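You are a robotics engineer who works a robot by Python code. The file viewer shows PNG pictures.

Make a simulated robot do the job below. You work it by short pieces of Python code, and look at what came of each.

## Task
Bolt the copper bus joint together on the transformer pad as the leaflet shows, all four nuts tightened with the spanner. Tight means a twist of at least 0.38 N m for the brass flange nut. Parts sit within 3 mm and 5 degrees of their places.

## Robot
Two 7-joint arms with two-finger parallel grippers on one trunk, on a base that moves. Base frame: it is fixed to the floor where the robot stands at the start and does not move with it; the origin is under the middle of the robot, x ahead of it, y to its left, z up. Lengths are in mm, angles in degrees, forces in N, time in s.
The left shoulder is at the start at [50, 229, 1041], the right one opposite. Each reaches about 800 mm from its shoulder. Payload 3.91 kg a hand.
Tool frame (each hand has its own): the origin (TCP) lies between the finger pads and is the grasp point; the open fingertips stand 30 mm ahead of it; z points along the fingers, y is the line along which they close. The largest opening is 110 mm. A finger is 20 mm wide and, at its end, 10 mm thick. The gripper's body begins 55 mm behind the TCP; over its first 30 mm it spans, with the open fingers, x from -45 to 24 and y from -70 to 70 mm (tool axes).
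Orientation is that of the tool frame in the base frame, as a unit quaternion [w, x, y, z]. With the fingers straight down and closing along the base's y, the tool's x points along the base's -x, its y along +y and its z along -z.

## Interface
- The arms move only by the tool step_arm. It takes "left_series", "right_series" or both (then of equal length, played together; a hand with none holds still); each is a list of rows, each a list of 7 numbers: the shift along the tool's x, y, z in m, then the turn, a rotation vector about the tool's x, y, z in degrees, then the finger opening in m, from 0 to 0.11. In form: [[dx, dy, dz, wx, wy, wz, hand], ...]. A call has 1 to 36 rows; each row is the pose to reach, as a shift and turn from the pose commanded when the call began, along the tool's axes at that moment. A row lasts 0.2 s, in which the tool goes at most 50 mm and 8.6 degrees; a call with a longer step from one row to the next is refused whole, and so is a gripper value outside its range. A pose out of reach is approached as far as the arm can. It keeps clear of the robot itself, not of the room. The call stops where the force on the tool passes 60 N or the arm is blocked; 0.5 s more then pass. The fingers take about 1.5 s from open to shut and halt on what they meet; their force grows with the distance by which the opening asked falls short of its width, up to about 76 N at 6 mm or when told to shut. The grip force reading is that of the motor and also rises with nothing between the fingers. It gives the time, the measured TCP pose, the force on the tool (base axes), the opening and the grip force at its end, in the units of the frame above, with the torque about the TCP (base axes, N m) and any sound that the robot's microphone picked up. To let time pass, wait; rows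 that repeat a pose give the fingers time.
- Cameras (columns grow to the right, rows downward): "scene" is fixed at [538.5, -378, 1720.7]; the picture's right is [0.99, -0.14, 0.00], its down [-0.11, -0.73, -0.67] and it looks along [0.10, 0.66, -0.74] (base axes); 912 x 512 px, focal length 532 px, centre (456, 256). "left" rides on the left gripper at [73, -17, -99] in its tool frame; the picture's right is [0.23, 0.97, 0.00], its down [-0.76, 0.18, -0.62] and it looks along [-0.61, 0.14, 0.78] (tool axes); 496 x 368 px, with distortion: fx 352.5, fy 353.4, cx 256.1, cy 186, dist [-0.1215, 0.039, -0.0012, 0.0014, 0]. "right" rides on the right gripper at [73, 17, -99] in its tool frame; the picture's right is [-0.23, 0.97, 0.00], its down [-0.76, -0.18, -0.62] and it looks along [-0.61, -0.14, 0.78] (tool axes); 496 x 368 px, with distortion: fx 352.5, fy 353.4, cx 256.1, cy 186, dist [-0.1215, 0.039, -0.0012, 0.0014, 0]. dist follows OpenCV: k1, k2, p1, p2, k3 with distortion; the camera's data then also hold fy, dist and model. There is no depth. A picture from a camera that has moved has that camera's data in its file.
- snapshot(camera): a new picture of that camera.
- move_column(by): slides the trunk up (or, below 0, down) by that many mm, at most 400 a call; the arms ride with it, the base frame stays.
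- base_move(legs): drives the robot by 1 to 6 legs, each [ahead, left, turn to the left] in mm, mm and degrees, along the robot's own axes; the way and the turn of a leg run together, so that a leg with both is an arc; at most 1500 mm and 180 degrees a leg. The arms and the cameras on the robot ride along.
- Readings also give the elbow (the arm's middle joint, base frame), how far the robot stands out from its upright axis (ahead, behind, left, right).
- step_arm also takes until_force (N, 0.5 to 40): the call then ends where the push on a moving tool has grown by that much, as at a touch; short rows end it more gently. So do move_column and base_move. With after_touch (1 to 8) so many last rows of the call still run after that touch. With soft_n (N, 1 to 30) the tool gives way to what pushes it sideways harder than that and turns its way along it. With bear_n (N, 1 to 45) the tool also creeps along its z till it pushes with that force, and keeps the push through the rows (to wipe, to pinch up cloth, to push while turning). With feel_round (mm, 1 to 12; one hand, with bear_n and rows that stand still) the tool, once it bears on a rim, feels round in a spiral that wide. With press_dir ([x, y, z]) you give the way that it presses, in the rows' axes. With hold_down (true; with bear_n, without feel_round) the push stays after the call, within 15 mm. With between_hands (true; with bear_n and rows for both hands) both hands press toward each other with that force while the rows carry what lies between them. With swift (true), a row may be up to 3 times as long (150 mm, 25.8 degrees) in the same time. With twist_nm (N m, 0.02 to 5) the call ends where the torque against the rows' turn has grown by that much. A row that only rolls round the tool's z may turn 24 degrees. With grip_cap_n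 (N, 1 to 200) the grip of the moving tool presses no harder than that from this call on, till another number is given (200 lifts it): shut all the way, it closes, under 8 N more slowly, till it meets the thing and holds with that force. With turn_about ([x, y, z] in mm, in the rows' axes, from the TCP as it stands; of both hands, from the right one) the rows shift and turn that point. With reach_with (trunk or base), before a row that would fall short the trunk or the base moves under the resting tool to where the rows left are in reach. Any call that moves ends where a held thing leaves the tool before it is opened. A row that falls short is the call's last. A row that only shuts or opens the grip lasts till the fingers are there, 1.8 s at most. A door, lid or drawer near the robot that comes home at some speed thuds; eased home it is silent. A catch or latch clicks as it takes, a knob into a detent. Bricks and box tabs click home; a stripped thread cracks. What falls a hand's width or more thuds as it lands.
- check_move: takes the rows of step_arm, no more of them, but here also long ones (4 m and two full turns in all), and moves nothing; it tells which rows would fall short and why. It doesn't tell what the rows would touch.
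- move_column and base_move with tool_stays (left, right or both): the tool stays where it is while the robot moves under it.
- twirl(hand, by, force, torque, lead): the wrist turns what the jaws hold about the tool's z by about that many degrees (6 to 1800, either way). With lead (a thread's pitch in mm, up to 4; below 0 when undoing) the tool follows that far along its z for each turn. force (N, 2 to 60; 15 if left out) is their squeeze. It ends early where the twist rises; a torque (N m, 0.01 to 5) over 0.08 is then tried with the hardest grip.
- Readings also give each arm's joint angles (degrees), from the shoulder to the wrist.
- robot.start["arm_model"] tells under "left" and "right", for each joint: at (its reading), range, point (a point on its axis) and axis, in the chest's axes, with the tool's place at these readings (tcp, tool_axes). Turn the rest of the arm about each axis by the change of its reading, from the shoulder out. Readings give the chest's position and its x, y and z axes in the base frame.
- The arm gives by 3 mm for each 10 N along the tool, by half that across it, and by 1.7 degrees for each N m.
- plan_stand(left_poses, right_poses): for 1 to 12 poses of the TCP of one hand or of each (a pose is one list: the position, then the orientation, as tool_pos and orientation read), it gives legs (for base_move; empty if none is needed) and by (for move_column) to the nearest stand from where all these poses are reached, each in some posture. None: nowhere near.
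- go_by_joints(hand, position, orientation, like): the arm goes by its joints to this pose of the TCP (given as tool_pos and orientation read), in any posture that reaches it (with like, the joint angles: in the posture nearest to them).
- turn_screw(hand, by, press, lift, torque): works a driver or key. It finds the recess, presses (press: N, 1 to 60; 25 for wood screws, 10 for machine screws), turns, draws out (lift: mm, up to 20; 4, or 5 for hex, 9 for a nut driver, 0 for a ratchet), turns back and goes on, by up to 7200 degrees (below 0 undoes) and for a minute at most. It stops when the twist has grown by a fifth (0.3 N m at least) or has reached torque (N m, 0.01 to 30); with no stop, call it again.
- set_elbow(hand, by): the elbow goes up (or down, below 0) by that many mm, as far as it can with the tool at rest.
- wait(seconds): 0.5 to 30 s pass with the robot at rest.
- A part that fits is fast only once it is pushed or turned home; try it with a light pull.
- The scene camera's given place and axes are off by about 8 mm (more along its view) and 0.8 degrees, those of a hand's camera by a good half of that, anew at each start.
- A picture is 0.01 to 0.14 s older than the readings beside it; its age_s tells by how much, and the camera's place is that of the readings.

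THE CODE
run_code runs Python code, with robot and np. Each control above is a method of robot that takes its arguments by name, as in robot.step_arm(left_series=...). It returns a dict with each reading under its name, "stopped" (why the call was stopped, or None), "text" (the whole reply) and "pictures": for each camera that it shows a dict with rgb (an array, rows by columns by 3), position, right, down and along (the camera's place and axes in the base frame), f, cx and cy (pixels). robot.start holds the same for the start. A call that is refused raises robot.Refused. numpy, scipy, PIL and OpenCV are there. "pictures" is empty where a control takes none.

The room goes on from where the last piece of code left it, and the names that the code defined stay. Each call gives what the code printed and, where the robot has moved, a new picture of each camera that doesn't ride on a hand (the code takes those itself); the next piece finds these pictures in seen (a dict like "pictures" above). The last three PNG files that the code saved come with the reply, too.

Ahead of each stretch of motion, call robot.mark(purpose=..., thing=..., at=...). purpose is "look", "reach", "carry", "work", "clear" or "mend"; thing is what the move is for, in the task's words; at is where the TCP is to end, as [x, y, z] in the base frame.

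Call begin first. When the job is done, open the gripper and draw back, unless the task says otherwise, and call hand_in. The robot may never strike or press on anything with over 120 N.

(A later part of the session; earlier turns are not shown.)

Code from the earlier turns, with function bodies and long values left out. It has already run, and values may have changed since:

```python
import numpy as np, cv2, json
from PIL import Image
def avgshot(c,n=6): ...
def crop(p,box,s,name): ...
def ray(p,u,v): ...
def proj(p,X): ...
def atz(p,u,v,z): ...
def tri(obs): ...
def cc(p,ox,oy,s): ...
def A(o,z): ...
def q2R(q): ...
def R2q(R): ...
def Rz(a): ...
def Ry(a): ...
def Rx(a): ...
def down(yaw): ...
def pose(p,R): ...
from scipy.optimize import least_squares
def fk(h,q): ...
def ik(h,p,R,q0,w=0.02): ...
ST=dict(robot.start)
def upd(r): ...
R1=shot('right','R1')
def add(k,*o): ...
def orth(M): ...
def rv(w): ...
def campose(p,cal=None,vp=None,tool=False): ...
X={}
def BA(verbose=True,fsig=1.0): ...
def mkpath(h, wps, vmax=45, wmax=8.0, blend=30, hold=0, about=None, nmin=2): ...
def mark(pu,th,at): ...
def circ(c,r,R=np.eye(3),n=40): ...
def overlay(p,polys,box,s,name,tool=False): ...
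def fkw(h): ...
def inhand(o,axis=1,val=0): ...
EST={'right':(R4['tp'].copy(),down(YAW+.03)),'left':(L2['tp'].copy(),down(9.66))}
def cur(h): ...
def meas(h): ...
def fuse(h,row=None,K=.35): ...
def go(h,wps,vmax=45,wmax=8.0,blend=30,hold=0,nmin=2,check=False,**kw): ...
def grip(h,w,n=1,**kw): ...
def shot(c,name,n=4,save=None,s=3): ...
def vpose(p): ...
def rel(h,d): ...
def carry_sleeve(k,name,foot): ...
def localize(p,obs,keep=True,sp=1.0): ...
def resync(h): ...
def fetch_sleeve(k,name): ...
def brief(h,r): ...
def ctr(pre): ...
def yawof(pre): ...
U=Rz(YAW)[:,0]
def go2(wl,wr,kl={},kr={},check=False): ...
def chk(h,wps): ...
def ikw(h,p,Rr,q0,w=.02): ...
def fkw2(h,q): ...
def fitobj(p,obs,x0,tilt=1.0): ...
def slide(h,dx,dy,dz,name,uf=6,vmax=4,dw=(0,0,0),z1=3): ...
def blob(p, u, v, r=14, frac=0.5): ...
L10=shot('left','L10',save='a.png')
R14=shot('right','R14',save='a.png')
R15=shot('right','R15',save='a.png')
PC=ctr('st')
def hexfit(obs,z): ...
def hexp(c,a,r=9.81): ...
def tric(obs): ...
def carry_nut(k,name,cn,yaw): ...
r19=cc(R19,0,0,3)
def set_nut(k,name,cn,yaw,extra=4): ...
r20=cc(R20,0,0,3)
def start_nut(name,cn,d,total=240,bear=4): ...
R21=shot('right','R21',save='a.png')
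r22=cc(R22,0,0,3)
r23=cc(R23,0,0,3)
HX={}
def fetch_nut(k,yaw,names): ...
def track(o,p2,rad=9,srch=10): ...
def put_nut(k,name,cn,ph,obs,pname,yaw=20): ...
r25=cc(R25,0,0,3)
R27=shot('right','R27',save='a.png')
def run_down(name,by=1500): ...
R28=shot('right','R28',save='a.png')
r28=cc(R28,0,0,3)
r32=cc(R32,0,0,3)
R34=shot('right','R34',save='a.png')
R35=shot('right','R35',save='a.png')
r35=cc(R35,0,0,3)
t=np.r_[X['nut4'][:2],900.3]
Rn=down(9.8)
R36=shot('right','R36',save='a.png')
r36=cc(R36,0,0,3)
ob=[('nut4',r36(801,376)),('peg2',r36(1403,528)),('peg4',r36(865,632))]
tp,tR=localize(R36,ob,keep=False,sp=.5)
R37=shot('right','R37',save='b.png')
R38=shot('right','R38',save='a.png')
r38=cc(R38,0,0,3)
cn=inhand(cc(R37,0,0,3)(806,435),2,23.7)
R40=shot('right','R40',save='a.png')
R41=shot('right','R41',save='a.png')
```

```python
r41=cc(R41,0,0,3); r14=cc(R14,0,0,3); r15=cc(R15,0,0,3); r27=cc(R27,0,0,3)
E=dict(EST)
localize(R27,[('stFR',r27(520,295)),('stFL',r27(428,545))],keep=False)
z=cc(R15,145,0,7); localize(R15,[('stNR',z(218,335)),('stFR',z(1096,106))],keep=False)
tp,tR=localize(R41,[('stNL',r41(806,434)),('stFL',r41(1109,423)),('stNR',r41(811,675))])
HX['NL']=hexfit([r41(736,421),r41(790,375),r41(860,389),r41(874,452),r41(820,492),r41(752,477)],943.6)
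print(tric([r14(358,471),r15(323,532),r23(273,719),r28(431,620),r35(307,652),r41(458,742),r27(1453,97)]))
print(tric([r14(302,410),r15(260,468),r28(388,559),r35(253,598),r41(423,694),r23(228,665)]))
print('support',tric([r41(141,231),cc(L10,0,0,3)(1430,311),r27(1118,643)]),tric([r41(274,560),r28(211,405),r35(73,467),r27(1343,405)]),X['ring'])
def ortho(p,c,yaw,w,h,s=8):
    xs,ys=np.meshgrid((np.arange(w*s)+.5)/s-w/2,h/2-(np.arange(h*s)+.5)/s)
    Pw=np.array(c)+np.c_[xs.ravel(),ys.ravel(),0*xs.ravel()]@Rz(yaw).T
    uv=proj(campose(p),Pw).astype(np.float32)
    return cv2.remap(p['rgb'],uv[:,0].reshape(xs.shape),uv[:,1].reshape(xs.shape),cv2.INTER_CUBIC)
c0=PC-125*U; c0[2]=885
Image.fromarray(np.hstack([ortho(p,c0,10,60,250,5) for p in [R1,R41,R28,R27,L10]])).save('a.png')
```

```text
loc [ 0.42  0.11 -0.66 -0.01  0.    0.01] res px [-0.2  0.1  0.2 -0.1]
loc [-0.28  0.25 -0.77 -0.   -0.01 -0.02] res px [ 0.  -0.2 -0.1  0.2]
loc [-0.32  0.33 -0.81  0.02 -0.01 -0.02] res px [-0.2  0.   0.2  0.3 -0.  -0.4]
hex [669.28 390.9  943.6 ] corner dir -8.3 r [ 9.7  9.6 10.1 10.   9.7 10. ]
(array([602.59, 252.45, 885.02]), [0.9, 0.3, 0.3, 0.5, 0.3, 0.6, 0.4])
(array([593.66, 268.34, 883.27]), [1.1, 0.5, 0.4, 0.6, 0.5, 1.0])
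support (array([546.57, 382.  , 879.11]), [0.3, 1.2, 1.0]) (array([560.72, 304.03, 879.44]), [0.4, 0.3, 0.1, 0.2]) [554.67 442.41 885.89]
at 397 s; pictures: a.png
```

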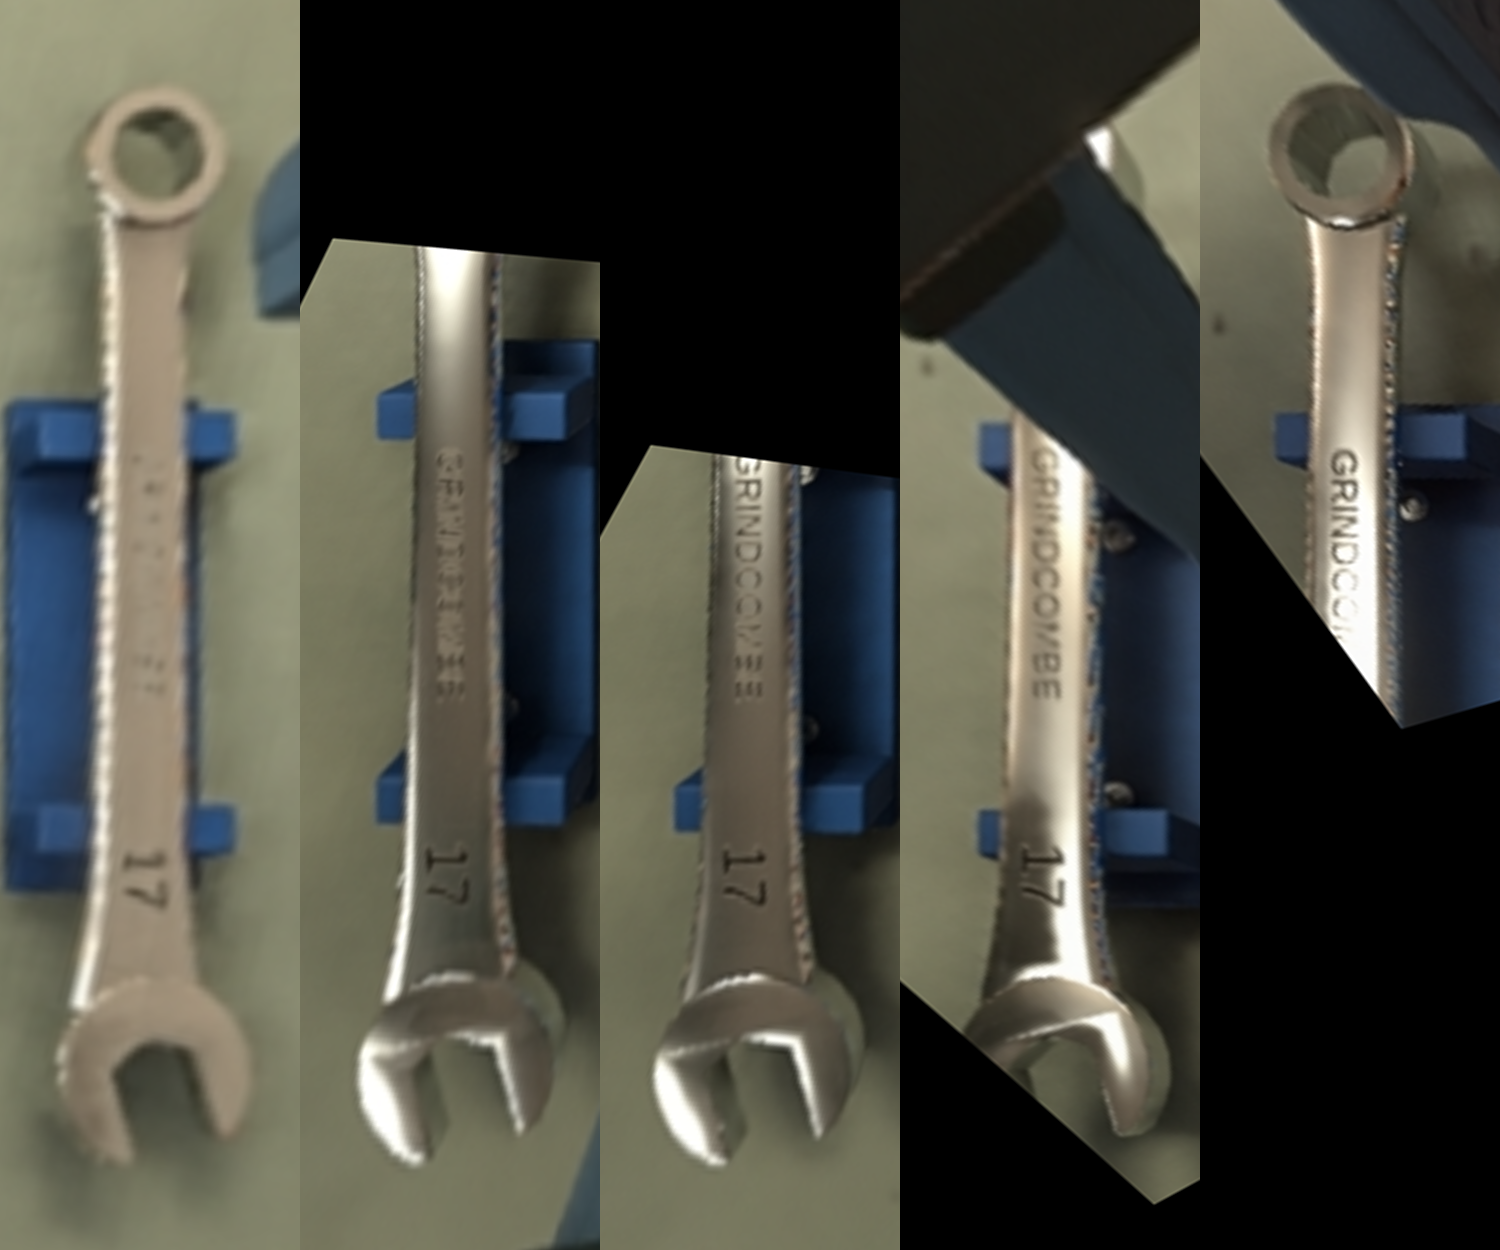

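```python
EST['right']=vpose(R41)
RS=down(-80); U10=Rz(10)[:,0]; V10=Rz(10)[:,1]
tsp=c0+0.2*U10-19*V10; tsp[2]=905.8
p0,Rc=cur('right'); mark('reach','spanner',tsp)
go('right',[(np.r_[p0[:2],1000],Rc,None),(np.r_[tsp[:2],990],RS,32),(tsp+[0,0,25],RS,32)],blend=20,vmax=35); resync('right')
R42=shot('right','R42',save='a.png')
```

```text
right t 399.1 pos [572.5, 330.8, 931.8] ypr [-79.77  -0.22  -0.26] F [0.1, -0.1, 0.4] T [0.06, 0.0, 0.0] w 32.6 g 0.1 q [89, 11, -92, 113, -92, 89, 12] | stop: None {}
sync [573.4  331.29 931.68]
at 399 s; pictures: scene, a.png
```

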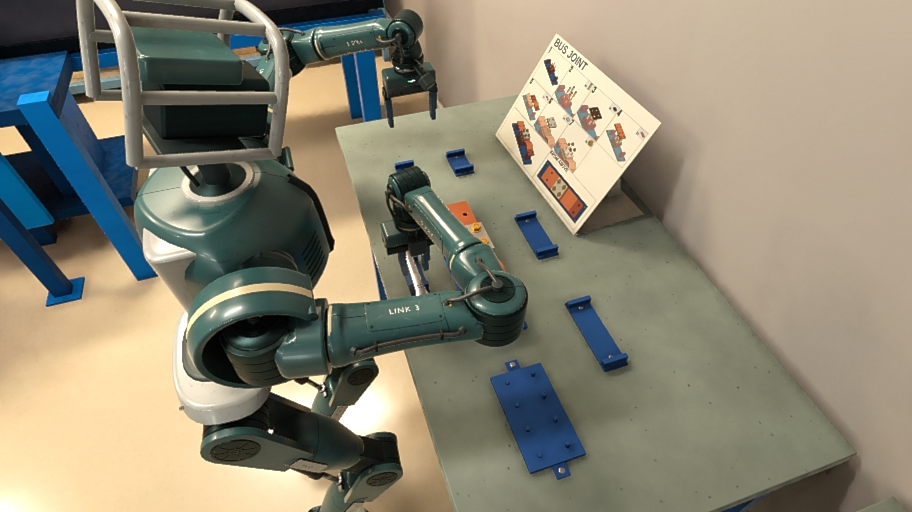

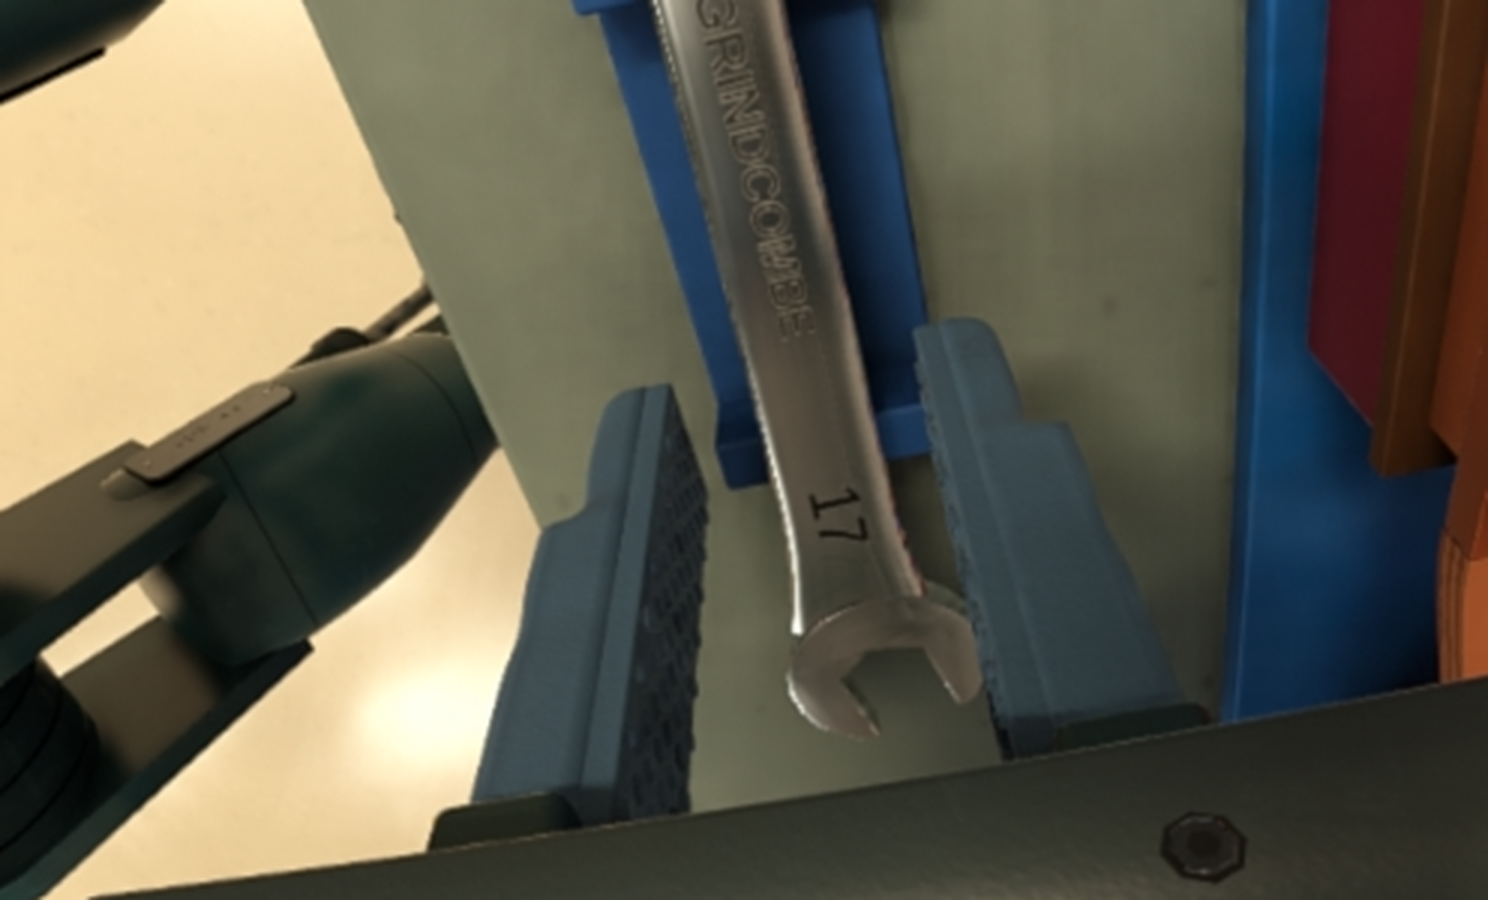

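```python
r42=cc(R42,0,0,3)
cj=c0-88*V10; cj[2]=885.3
def jawpoly(c,j,z=None):
    P=np.array([(15,8.7),(-5,8.7),(-10,0),(-5,-8.7),(15,-8.7)]); return np.array(c)+np.c_[P,np.zeros(5)]@Rz(j).T
def ortho_ov(p,c,polys,w=50,h=50,s=10,yaw=10):
    im=ortho(p,c,yaw,w,h,s)
    for pl in polys:
        q=(pl-c)@Rz(yaw); uv=np.c_[(q[:,0]+w/2)*s,(h/2-q[:,1])*s]
        cv2.polylines(im,[np.int32(uv*16)],False,(255,0,0),1,cv2.LINE_AA,4)
    return im
JW=cj+1.5*U10-4.0*V10
ims=[ortho_ov(p,cj,[jawpoly(JW,-65)]) for p in [R42,R28,R15,R1,R35,R27]]
Image.fromarray(np.vstack([np.hstack(ims[:3]),np.hstack(ims[3:])])).save('a.png')
crop(R42,(250,150,340,255),10,'b.png')
```

```text
at 399 s; pictures: a.png, b.png
```

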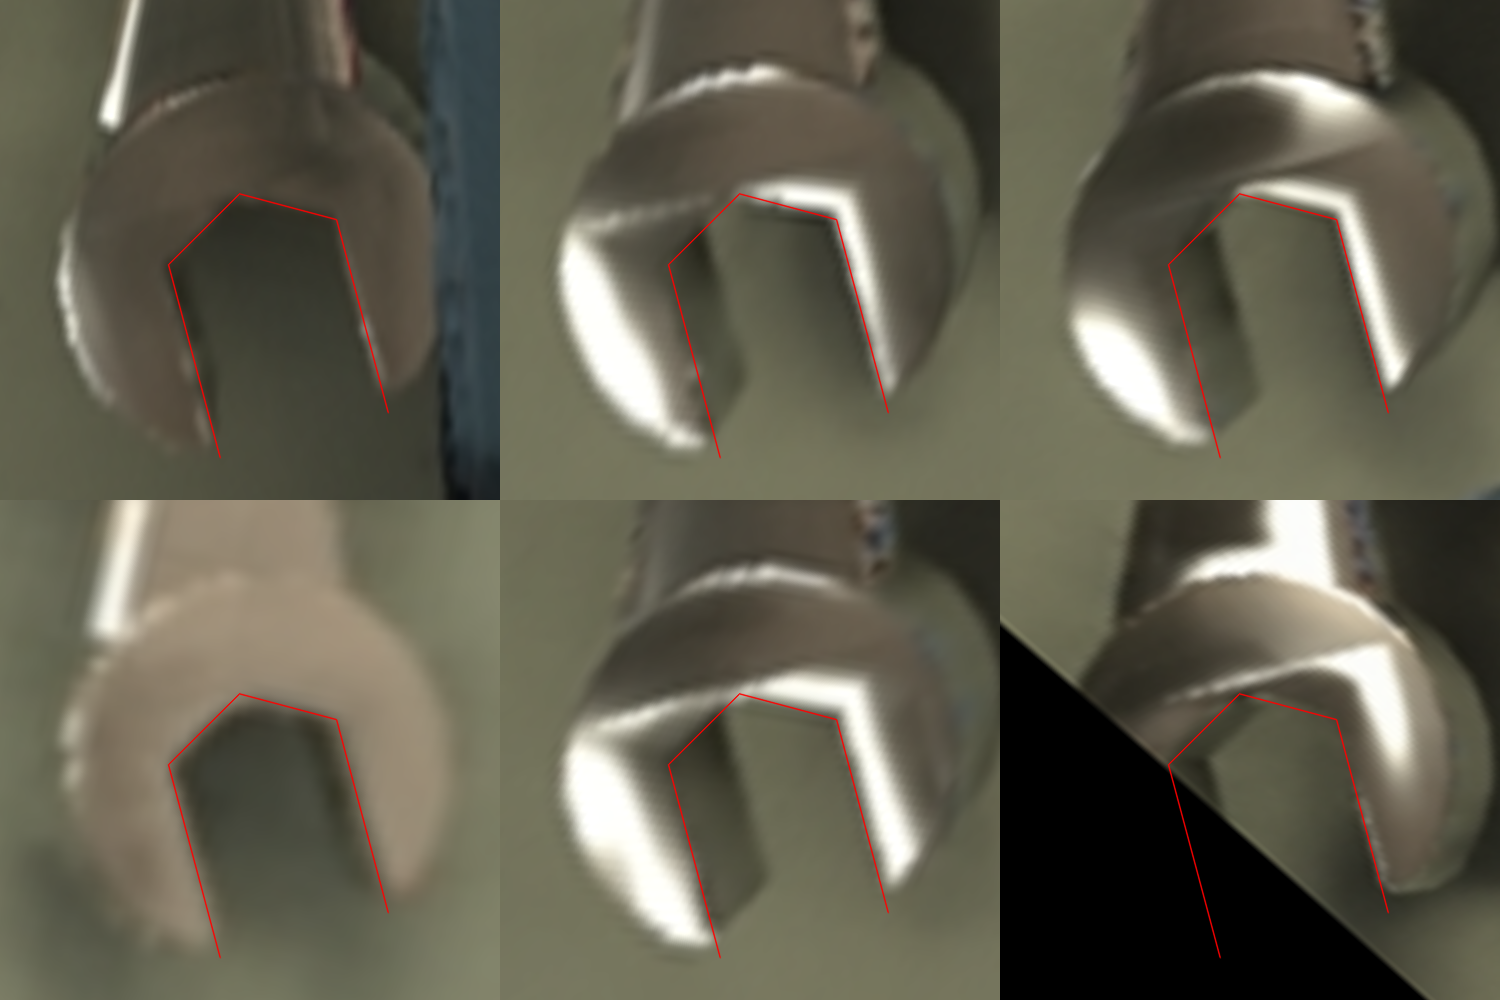

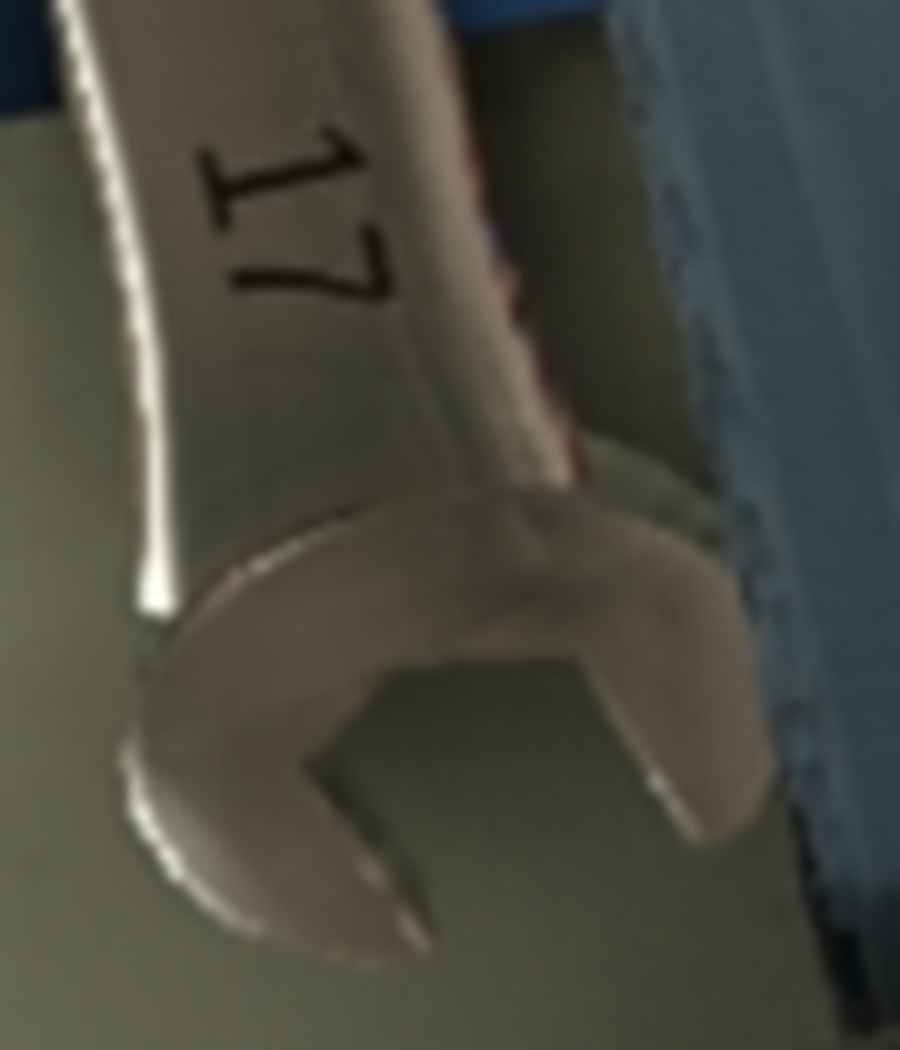

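```python
z=cc(R42,250,150,10)
SP={k:atz(campose(R42),o[1],o[2],zz) for k,o,zz in [('one',z(357,152),884.3),('sev',z(386,298),884.3),('tail',z(233,276),884.3),('foot',z(200,150),884.3),('thN',z(303,768),885.3),('thF',z(577,655),885.3)]}
print(SP, Rz(-65).T@(SP['thN']-JW),Rz(-65).T@(SP['thF']-JW))
mark('reach','spanner',tsp)
go('right',[(tsp,RS,26)],vmax=10)
grip('right',0,grip_cap_n=200); resync('right')
R43=shot('right','R43',save='a.png'); crop(R43,(240,170,330,275),10,'b.png')
```

```text
{'one': array([581.6 , 304.14, 884.3 ]), 'sev': array([583.05, 294.59, 884.3 ]), 'tail': array([575.05, 296.56, 884.3 ]), 'foot': array([573.62, 304.76, 884.3 ]), 'thN': array([578.03, 260.63, 885.3 ]), 'thF': array([593.82, 268.78, 885.3 ])} [-4.86 -9.11  0.  ] [-5.58  8.65  0.  ]
right t 400.4 pos [573.6, 333.4, 906.0] ypr [-80.27   0.22   0.26] F [-0.2, -0.4, 0.6] T [-0.01, -0.02, 0.03] w 25.6 g 0.1 q [86, 11, -95, 113, -96, 86, 12] | stop: None {}
right t 401.4 pos [573.5, 333.5, 906.1] ypr [-80.27   0.22   0.26] F [0.8, 0.1, 0.3] T [-0.03, 0.03, 0.01] w 17.6 g 75.7 q [86, 11, -95, 113, -96, 86, 12] | stop: None {'right_mean force': [0.39, -0.04, -0.03]}
sync [574.31 333.86 905.72]
at 401 s; pictures: scene, a.png, b.png
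```

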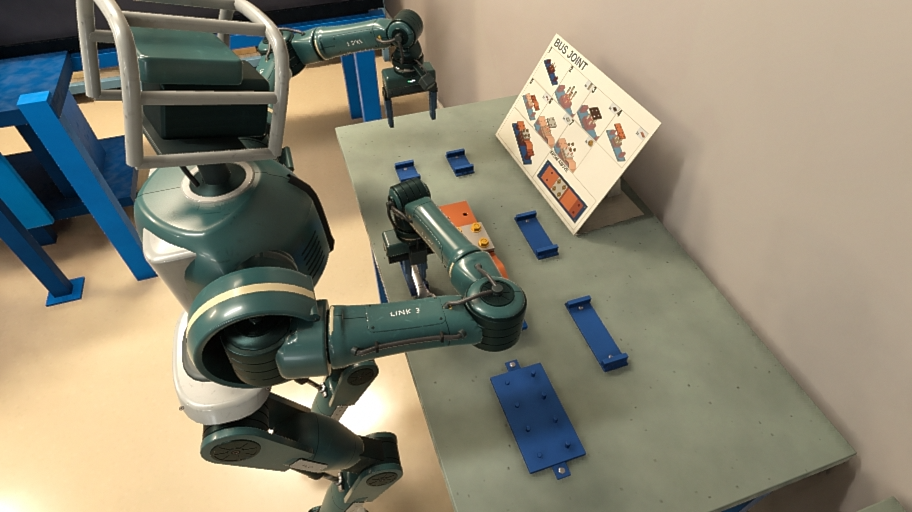

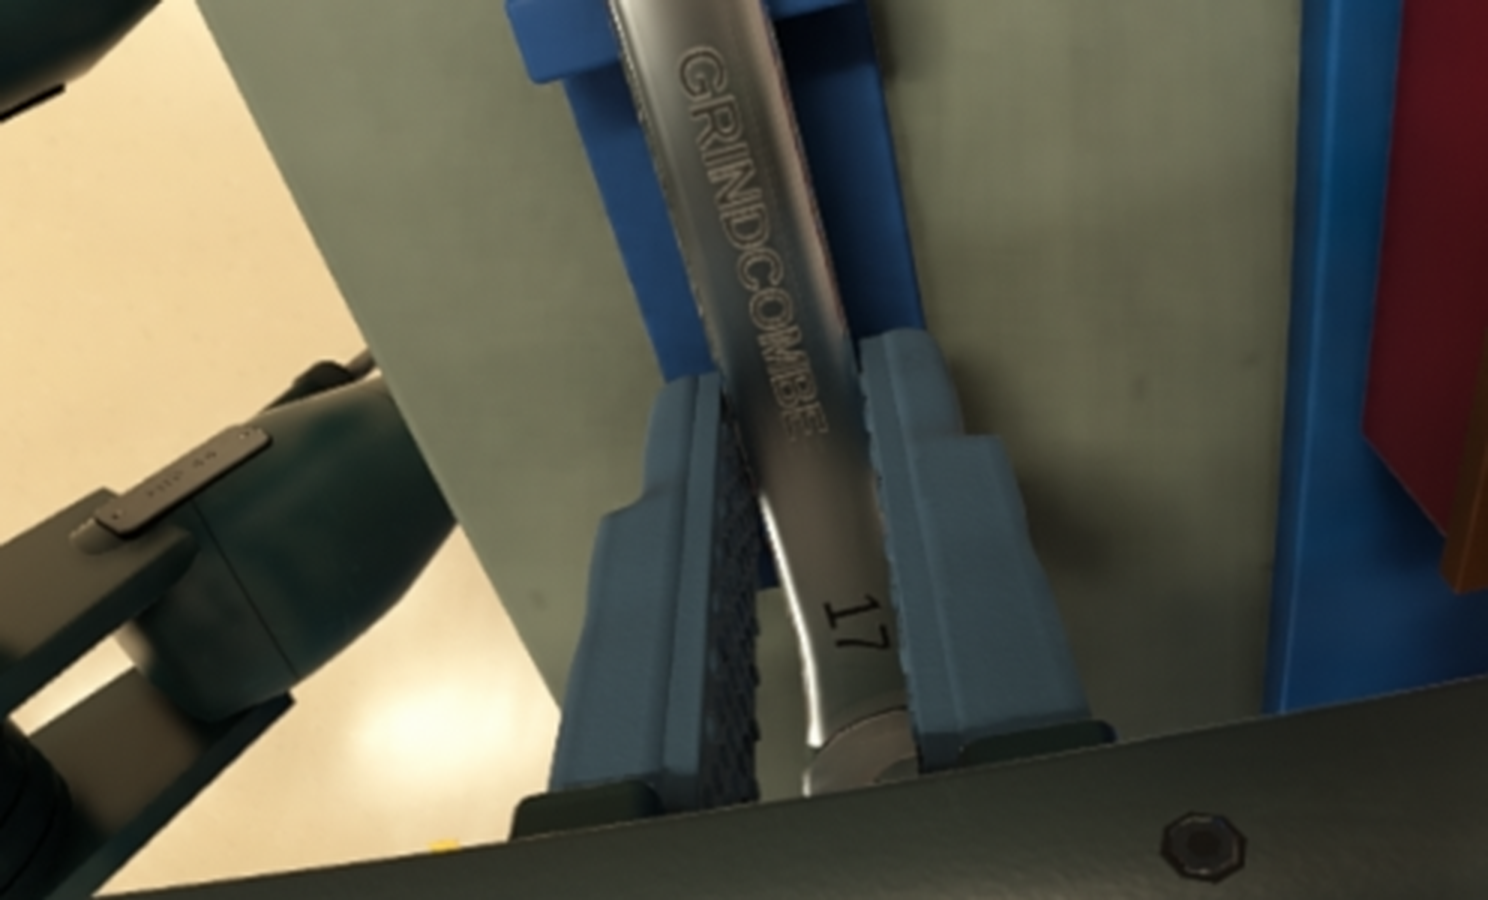

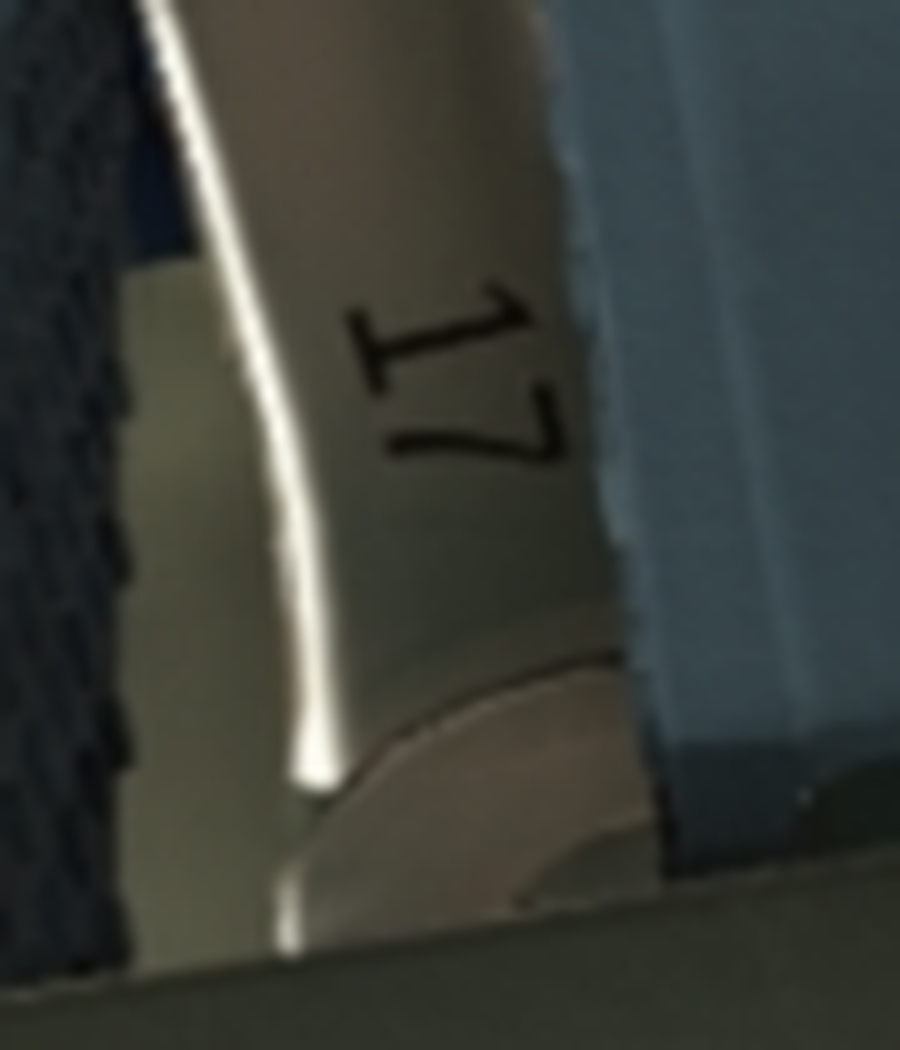

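```python
z=cc(R43,240,170,10); r43=cc(R43,0,0,3)
JW2=JW+Rz(-65)@[-.2,-.2,0]
SP['R']=atz(campose(R42),*r42(722,48)[1:],884.3)
ob=[('one',z(523,315)),('sev',z(560,458)),('tail',z(389,441)),('foot',z(349,313)),('thN',z(515,903)),('R',r43(713,117))]
tg,Rg=R43['tp'],R43['tR']; print(Rg.T@(JW2-tg))
xj=fitobj(R43,[(RS.T@(SP[k]-JW2),o) for k,o in ob],np.r_[Rg.T@(JW2-tg),0,0,0],tilt=.3)
for k,o in ob: print(k,inhand(o,2,(Rg.T@(SP[k]-tg))[2])-Rg.T@(SP[k]-tg))
print({k:round(v[1],1) for k,v in HX.items()})
```

```text
[-75.06   0.92  20.09]
obj [-73.53   4.68  20.78  -0.25   0.92  -1.45] res [ 1.1 -1.   0.9 -0.5  0.8 -0.6  0.8 -0.6 -3.   2.1 -0.8  0.7]
one [ 0.89  2.24 -0.  ]
sev [1.31 2.57 0.  ]
tail [1.09 2.52 0.  ]
foot [ 1.    2.35 -0.  ]
thN [ 3.62  5.66 -0.  ]
R [1.16 1.44 0.  ]
{'FL': np.float64(-4.6), 'NR': np.float64(-10.6), 'FR': np.float64(-15.3), 'NL': np.float64(-8.3)}
at 401 s; pictures: none, as the robot has not moved
```

```python
ob=[o for o in ob if o[0]!='thN']
MS=[RS.T@(SP[k]-JW2) for k,o in ob]
q=campose(R43,tool=True)
def f(x): return np.r_[((proj(q,np.array(MS)@rv(x[3:]).T+x[:3])-np.array([o[1:] for k,o in ob]))/.3).ravel(),(x[2]-20.3)/.4,x[3:5]/.3]
s=least_squares(f,xj); xj=s.x; print(xj,(s.fun*.3).round(1))
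def orthoT(p,c,w,h,s):
    xs,ys=np.meshgrid((np.arange(w*s)+.5)/s-w/2,h/2-(np.arange(h*s)+.5)/s)
    Pw=np.array(c)+np.c_[ys.ravel(),xs.ravel(),0*xs.ravel()]
    uv=proj(campose(p,tool=True),Pw).astype(np.float32)
    im=cv2.remap(p['rgb'],uv[:,0].reshape(xs.shape),uv[:,1].reshape(xs.shape),cv2.INTER_CUBIC)
    im=np.clip(255*(im/255.)**.7,0,255).astype(np.uint8)
    for y in(-9,0,9): cv2.line(im,(int((y+w/2)*s),0),(int((y+w/2)*s),h*s),(0,255,0),1)
    return im
def jawT(xj):
    return (jawpoly(JW2,-65)-JW2)@RS@rv(xj[3:]).T+xj[:3]
im=orthoT(R43,[-18,0,21],50,150,8); pl=jawT(xj); cv2.polylines(im,[np.int32(np.c_[(pl[:,1]+25)*8,(75-(pl[:,0]+18))*8])],False,(255,0,0),1)
im2=orthoT(R42,[-18,0,R42['tp'][2]-884.8],50,150,8)
Image.fromarray(np.hstack([im,im2])).save('a.png')
```

```text
[-73.73   3.85  20.06  -0.     0.07  -0.96] [ 0.2 -0.4 -0.1  0.3 -0.1  0.1 -0.  -0.1  0.   0.1 -0.2 -0.   0.1]
at 401 s; pictures: a.png
```

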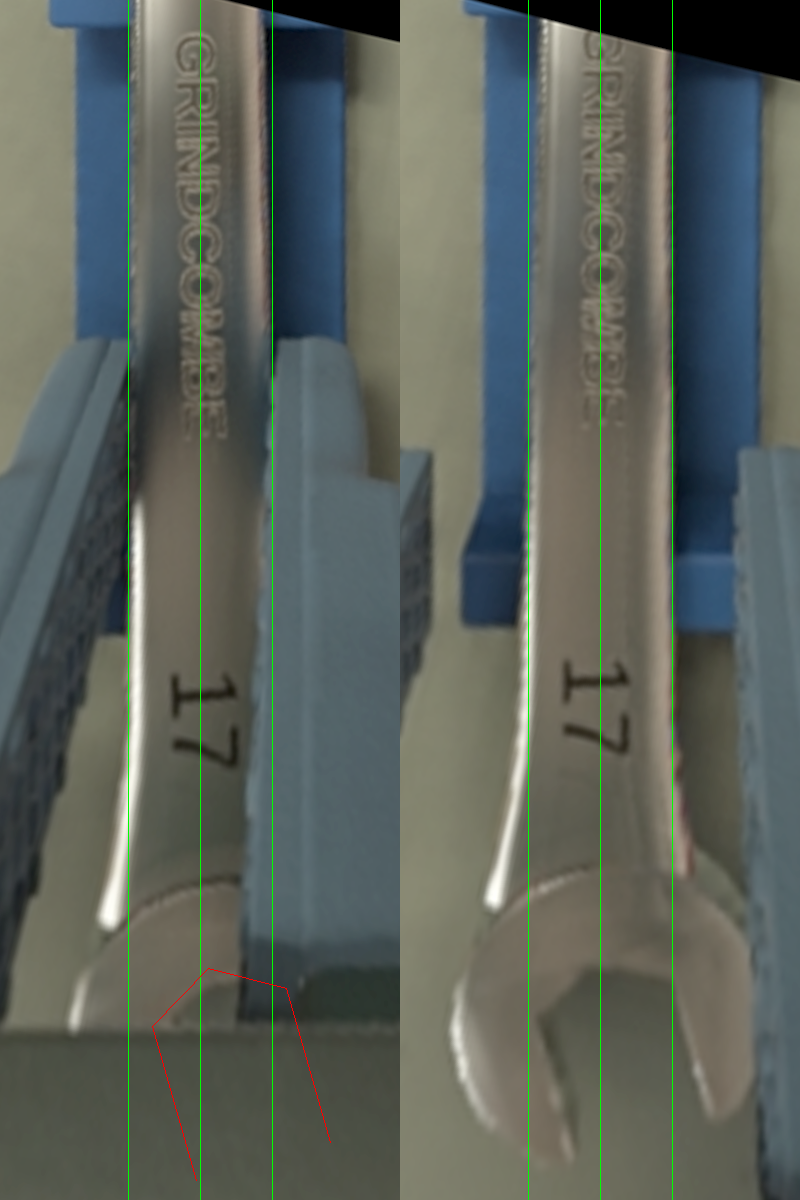

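```python
JT=np.array([-73.8,4.0,20.1]); JA=16.0; ZJ=943.9
GRASP=(R43['tp'].copy(),R43['tR'].copy())
def jpose(k,j,back=0,up=0):
    Rn=down(j-JA); seat=np.r_[X['st'+k][:2],ZJ+up]-back*Rz(j)[:,0]; return seat-Rn@JT,Rn
JD={'FL':HX['FL'][1]-60,'NR':HX['NR'][1]+60,'NL':HX['NL'][1],'FR':HX['FR'][1]-120}
print(JD)
for k in JD:
    for dj in (0,-50):
        p,Rn=jpose(k,JD[k]+dj,26); q,e=ikw('right',p,Rn,[90,10,-90,90,-90,90,-95-(JD[k]+dj-JA)]); print(k,dj,p,q.round(),round(e,2))
p0,Rc=cur('right'); t,Rn=jpose('FL',JD['FL'],26)
mark('carry','spanner',t)
go('right',[(np.r_[p0[:2],995],Rc,None),(np.r_[t[:2],995],Rn,None),(t,Rn,None)],blend=16,vmax=30,hold=1)
R44=shot('right','R44',save='a.png'); print(EST['right'][0],t)
```

```text
{'FL': np.float64(-64.58961990499543), 'NR': np.float64(49.423303692378255), 'NL': np.float64(-8.32069414614483), 'FR': np.float64(-135.2536360754457)}
FL 0 [683.69 493.62 964.  ] [ 97. -19. -97.  53. -79.  86. -18.] 0.01
FL -50 [766.65 480.27 964.  ] [ 92. -23. -90.  30. -88.  91.  13.] 4.73
NR 0 [600.97 281.79 964.  ] [ 104.   21. -100.  118.  -81.   80. -109.] 0.0
NR -50 [579.41 363.01 964.  ] [104.   5. -99. 107. -78.  78. -55.] 0.0
NL 0 [574.66 421.5  964.  ] [104.  -6. -99.  94. -77.  79. -48.] 0.0
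NL -50 [631.84 483.09 964.  ] [100. -16. -98.  69. -77.  84. -13.] 0.01
FR 0 [799.98 409.98 964.  ] [ 95.  -9. -97.  44. -81.  88.  34.] 0.01
FR -50 [814.86 327.27 964.  ] [  98.    7. -100.   62.  -79.   86.   85.] 0.0
right t 404.3 pos [683.9, 492.6, 966.4] ypr [-80.18  -0.16  -0.01] F [-1.2, 0.2, -1.7] T [-0.02, -0.01, -0.04] w 17.6 g 76.0 q [92, -19, -89, 53, -88, 91, -18] | stop: None {}
[683.8  492.64 965.11] [683.69 493.62 964.  ]
at 404 s; pictures: scene, a.png
```

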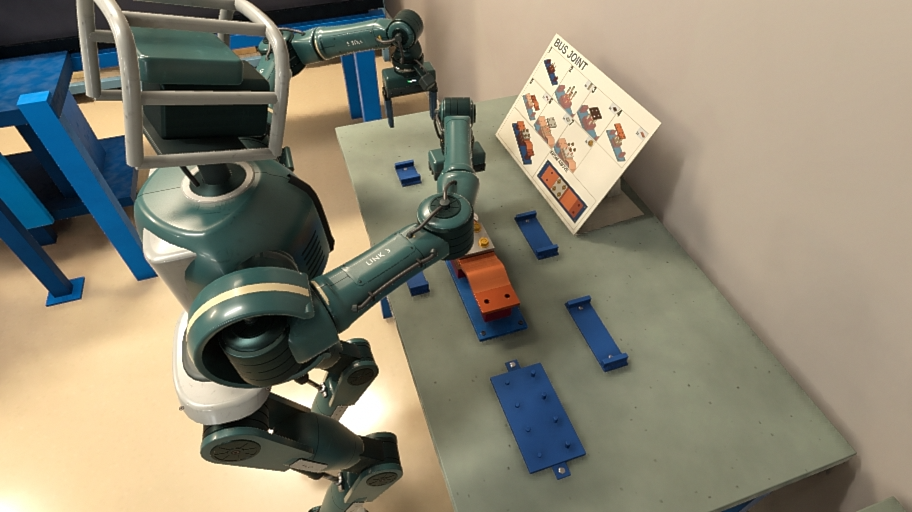

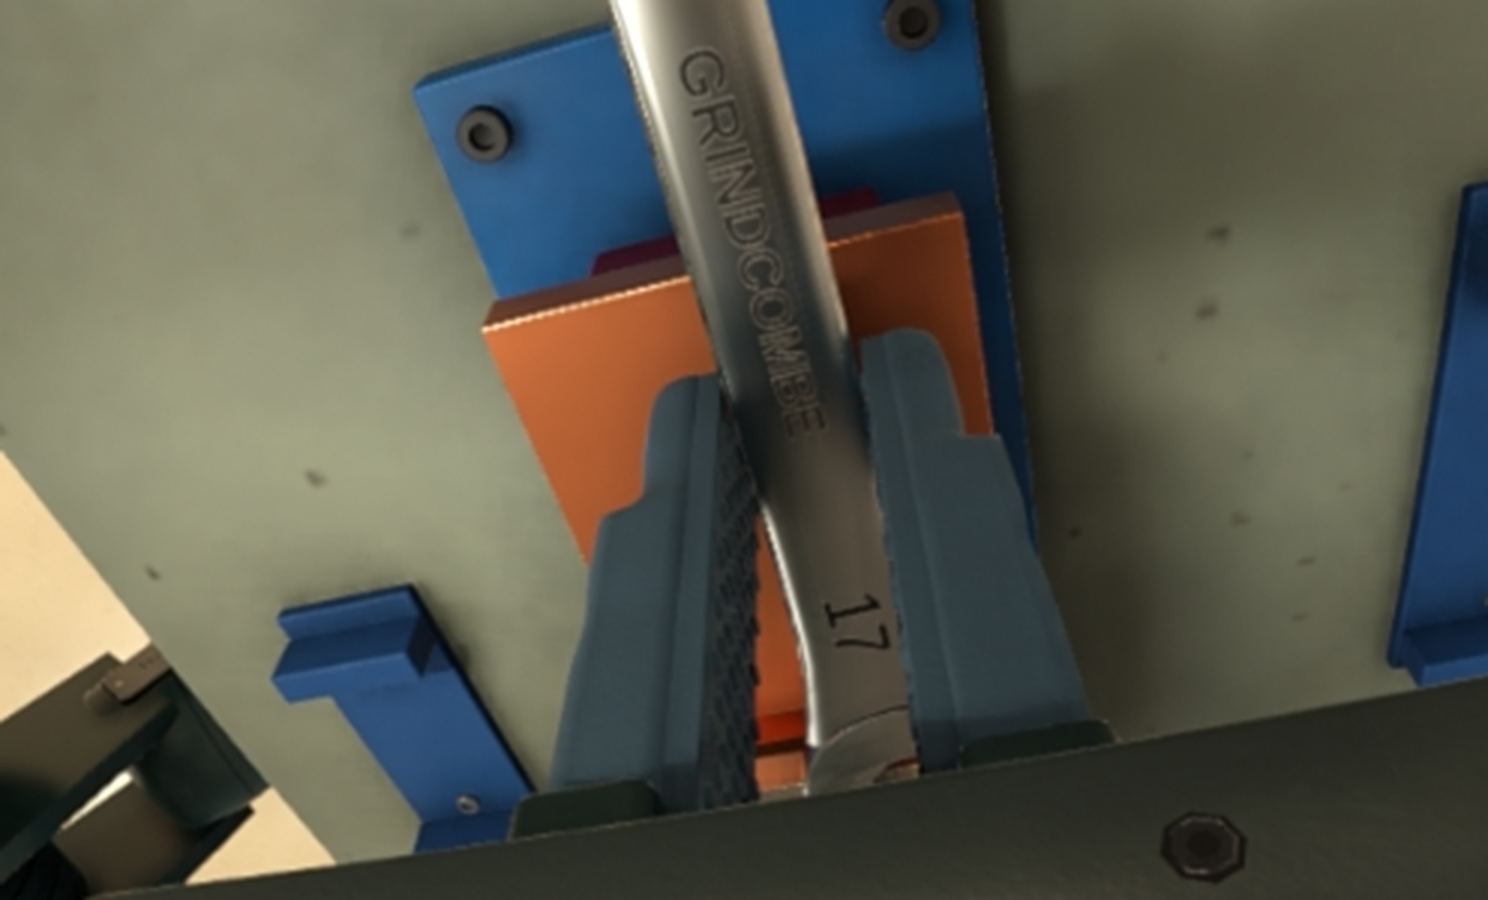

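```python
r44=cc(R44,0,0,3); r21=cc(R21,0,0,3); r40=cc(R40,0,0,3); r34=cc(R34,0,0,3)
localize(R40,[('stNR',r40(984,116)),('stFL',r40(519,294))],keep=False)
localize(R21,[('stFR',r21(982,116)),('stNR',r21(1253,268)),('stNL',r21(1051,521)),('scrFL',r21(501,640))],keep=False)
LM={'pbNL':[r38(1471,183),r44(482,330)],
'pbFL':[r38(1355,541),r19(1409,362),r20(1437,360),r21(496,716),r27(274,775),r40(306,651)],
'phN':[r19(1243,24),r25(1452,281),r38(1206,284),r21(825,677),r22(830,684)],
'phF':[r19(1197,284),r25(1384,477),r38(1166,483),r27(380,687),r40(433,535)],
'ssL':[r22(1322,504),r21(1311,498),r40(1181,433),r23(157,440)],
'plN':[r25(50,376)],'plF':[r25(145,560),r32(40,367)]}
for k,o in LM.items():
    if len(o)>2: X[k],e=tric(o); print(k,X[k],e)
tp,tR=localize(R44,[('scrNL',r44(483,135)),('scrFL',r44(913,21)),('pbFL',r44(963,212))],keep=False,sp=.6)
print(tp,t, 'seat',tp+tR@JT, Rz(JD['FL']).T@(X['stFL']-(tp+tR@JT)))
def slip(p):
    z=cc(R43,0,0,3)
    for o in [z(855,625),z(722,130)]:
        try:
            a=cv2.getRectSubPix(cv2.Laplacian(cv2.GaussianBlur(cv2.cvtColor(o[0]['rgb'],cv2.COLOR_RGB2GRAY).astype(np.float32),(0,0),.8),cv2.CV_32F),(23,23),(o[1],o[2]))
            b=cv2.getRectSubPix(cv2.Laplacian(cv2.GaussianBlur(cv2.cvtColor(p['rgb'],cv2.COLOR_RGB2GRAY).astype(np.float32),(0,0),.8),cv2.CV_32F),(39,39),(o[1],o[2]))
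            m=cv2.matchTemplate(cv2.resize(b,None,fx=5,fy=5,interpolation=cv2.INTER_CUBIC),cv2.resize(a,None,fx=5,fy=5,interpolation=cv2.INTER_CUBIC),cv2.TM_CCOEFF_NORMED)
            _,mx,_,(x,y)=cv2.minMaxLoc(np.abs(m)); print('slip',(inhand((p,o[1]+x/5-8,o[2]+y/5-8),2,21)-inhand(o,2,21))[:2],round(mx,2),end='; ')
        except Exception as e: print(e)
    print()
slip(R44)
```

```text
loc [-0.17  0.66  0.21  0.   -0.    0.  ] res px [-0. -0.  0.  0.]
loc [ 0.03  0.52 -0.26  0.02  0.06  0.08] res px [ 0.3 -0.4 -0.4 -0.3 -0.3  0.7  0.8  0.3]
pbFL [708.32 513.1  912.64] [0.7, 0.3, 0.6, 0.7, 0.4, 0.4]
phN [657.5  459.74 913.72] [0.3, 0.1, 0.2, 0.2, 0.1]
phF [699.16 467.41 912.99] [0.3, 0.0, 0.2, 0.2, 0.2]
ssL [611.37 366.96 919.56] [4.2, 4.6, 4.4, 4.4]
loc [-0.01  0.15 -2.07 -0.1   0.    0.06] res px [ 0.5  0.4 -0.1  1.2 -0.4 -1.6]
[683.85 492.39 963.64] [683.69 493.62 964.  ] seat [700.46 420.28 943.88] [24.59 -0.17 -0.53]
slip [0. 0.] 0.95; slip [-0.02  0.06] 0.9;
at 404 s; pictures: none, as the robot has not moved
```

```python
del X['ssL']
def tq(r,k,mean=True):
    Fv=np.array(r.get('right_mean force',r['right_force']) if mean else r['right_force']); Tv=np.array(r['right_ft_torque']); d=(np.array(r['right_tool_pos'])-X['st'+k])/1000
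    return Tv[2]+np.cross(d,Fv)[2],Tv[2],np.cross(d,Fv)[2]
def slide_on(k,name,j=None):
    j=JD[k] if j is None else j
    t,Rn=jpose(k,j,-0.5); mark('work',name,t)
    r=go('right',[(jpose(k,j,20)[0],Rn,None),(t,Rn,None)],vmax=3,blend=2,until_force=4,hold=2)
    p,Rr=meas('right'); print('nut in jaw frame',Rz(j).T@(X['st'+k]-(p+Rr@JT)),'F',Rz(j).T@r['right_force'],'tq',np.round(tq(r,k),2)); return r
EST['right']=(tp+[0,0,.5],tR)
r=slide_on('FL','far left brass flange nut')
R45=shot('right','R45',save='a.png'); slip(R45); crop(R45,(240,200,330,275),10,'b.png')
S4=shot('scene','S4'); crop(S4,(440,190,520,270),10,'c.png')
```

```text
right t 405.8 pos [685.3, 487.3, 965.1] ypr [-80.51   0.22   0.26] F [-0.8, 0.9, -1.0] T [0.05, 0.02, 0.02] w 17.6 g 75.8 q [92, -17, -89, 55, -88, 91, -17] | stop: stopped in row 5 (right hand): the force on the tool changed by as much as was asked; the commanded pose now lies on the row's line, as far along as the tool got {}
nut in jaw frame [19.62  1.04 -1.39] F [-1.16 -0.34 -1.  ] tq [0.07 0.02 0.05]
slip [0. 0.] 0.95; slip [0.05 0.08] 0.91;
at 406 s; pictures: scene, a.png, b.png, c.png
```

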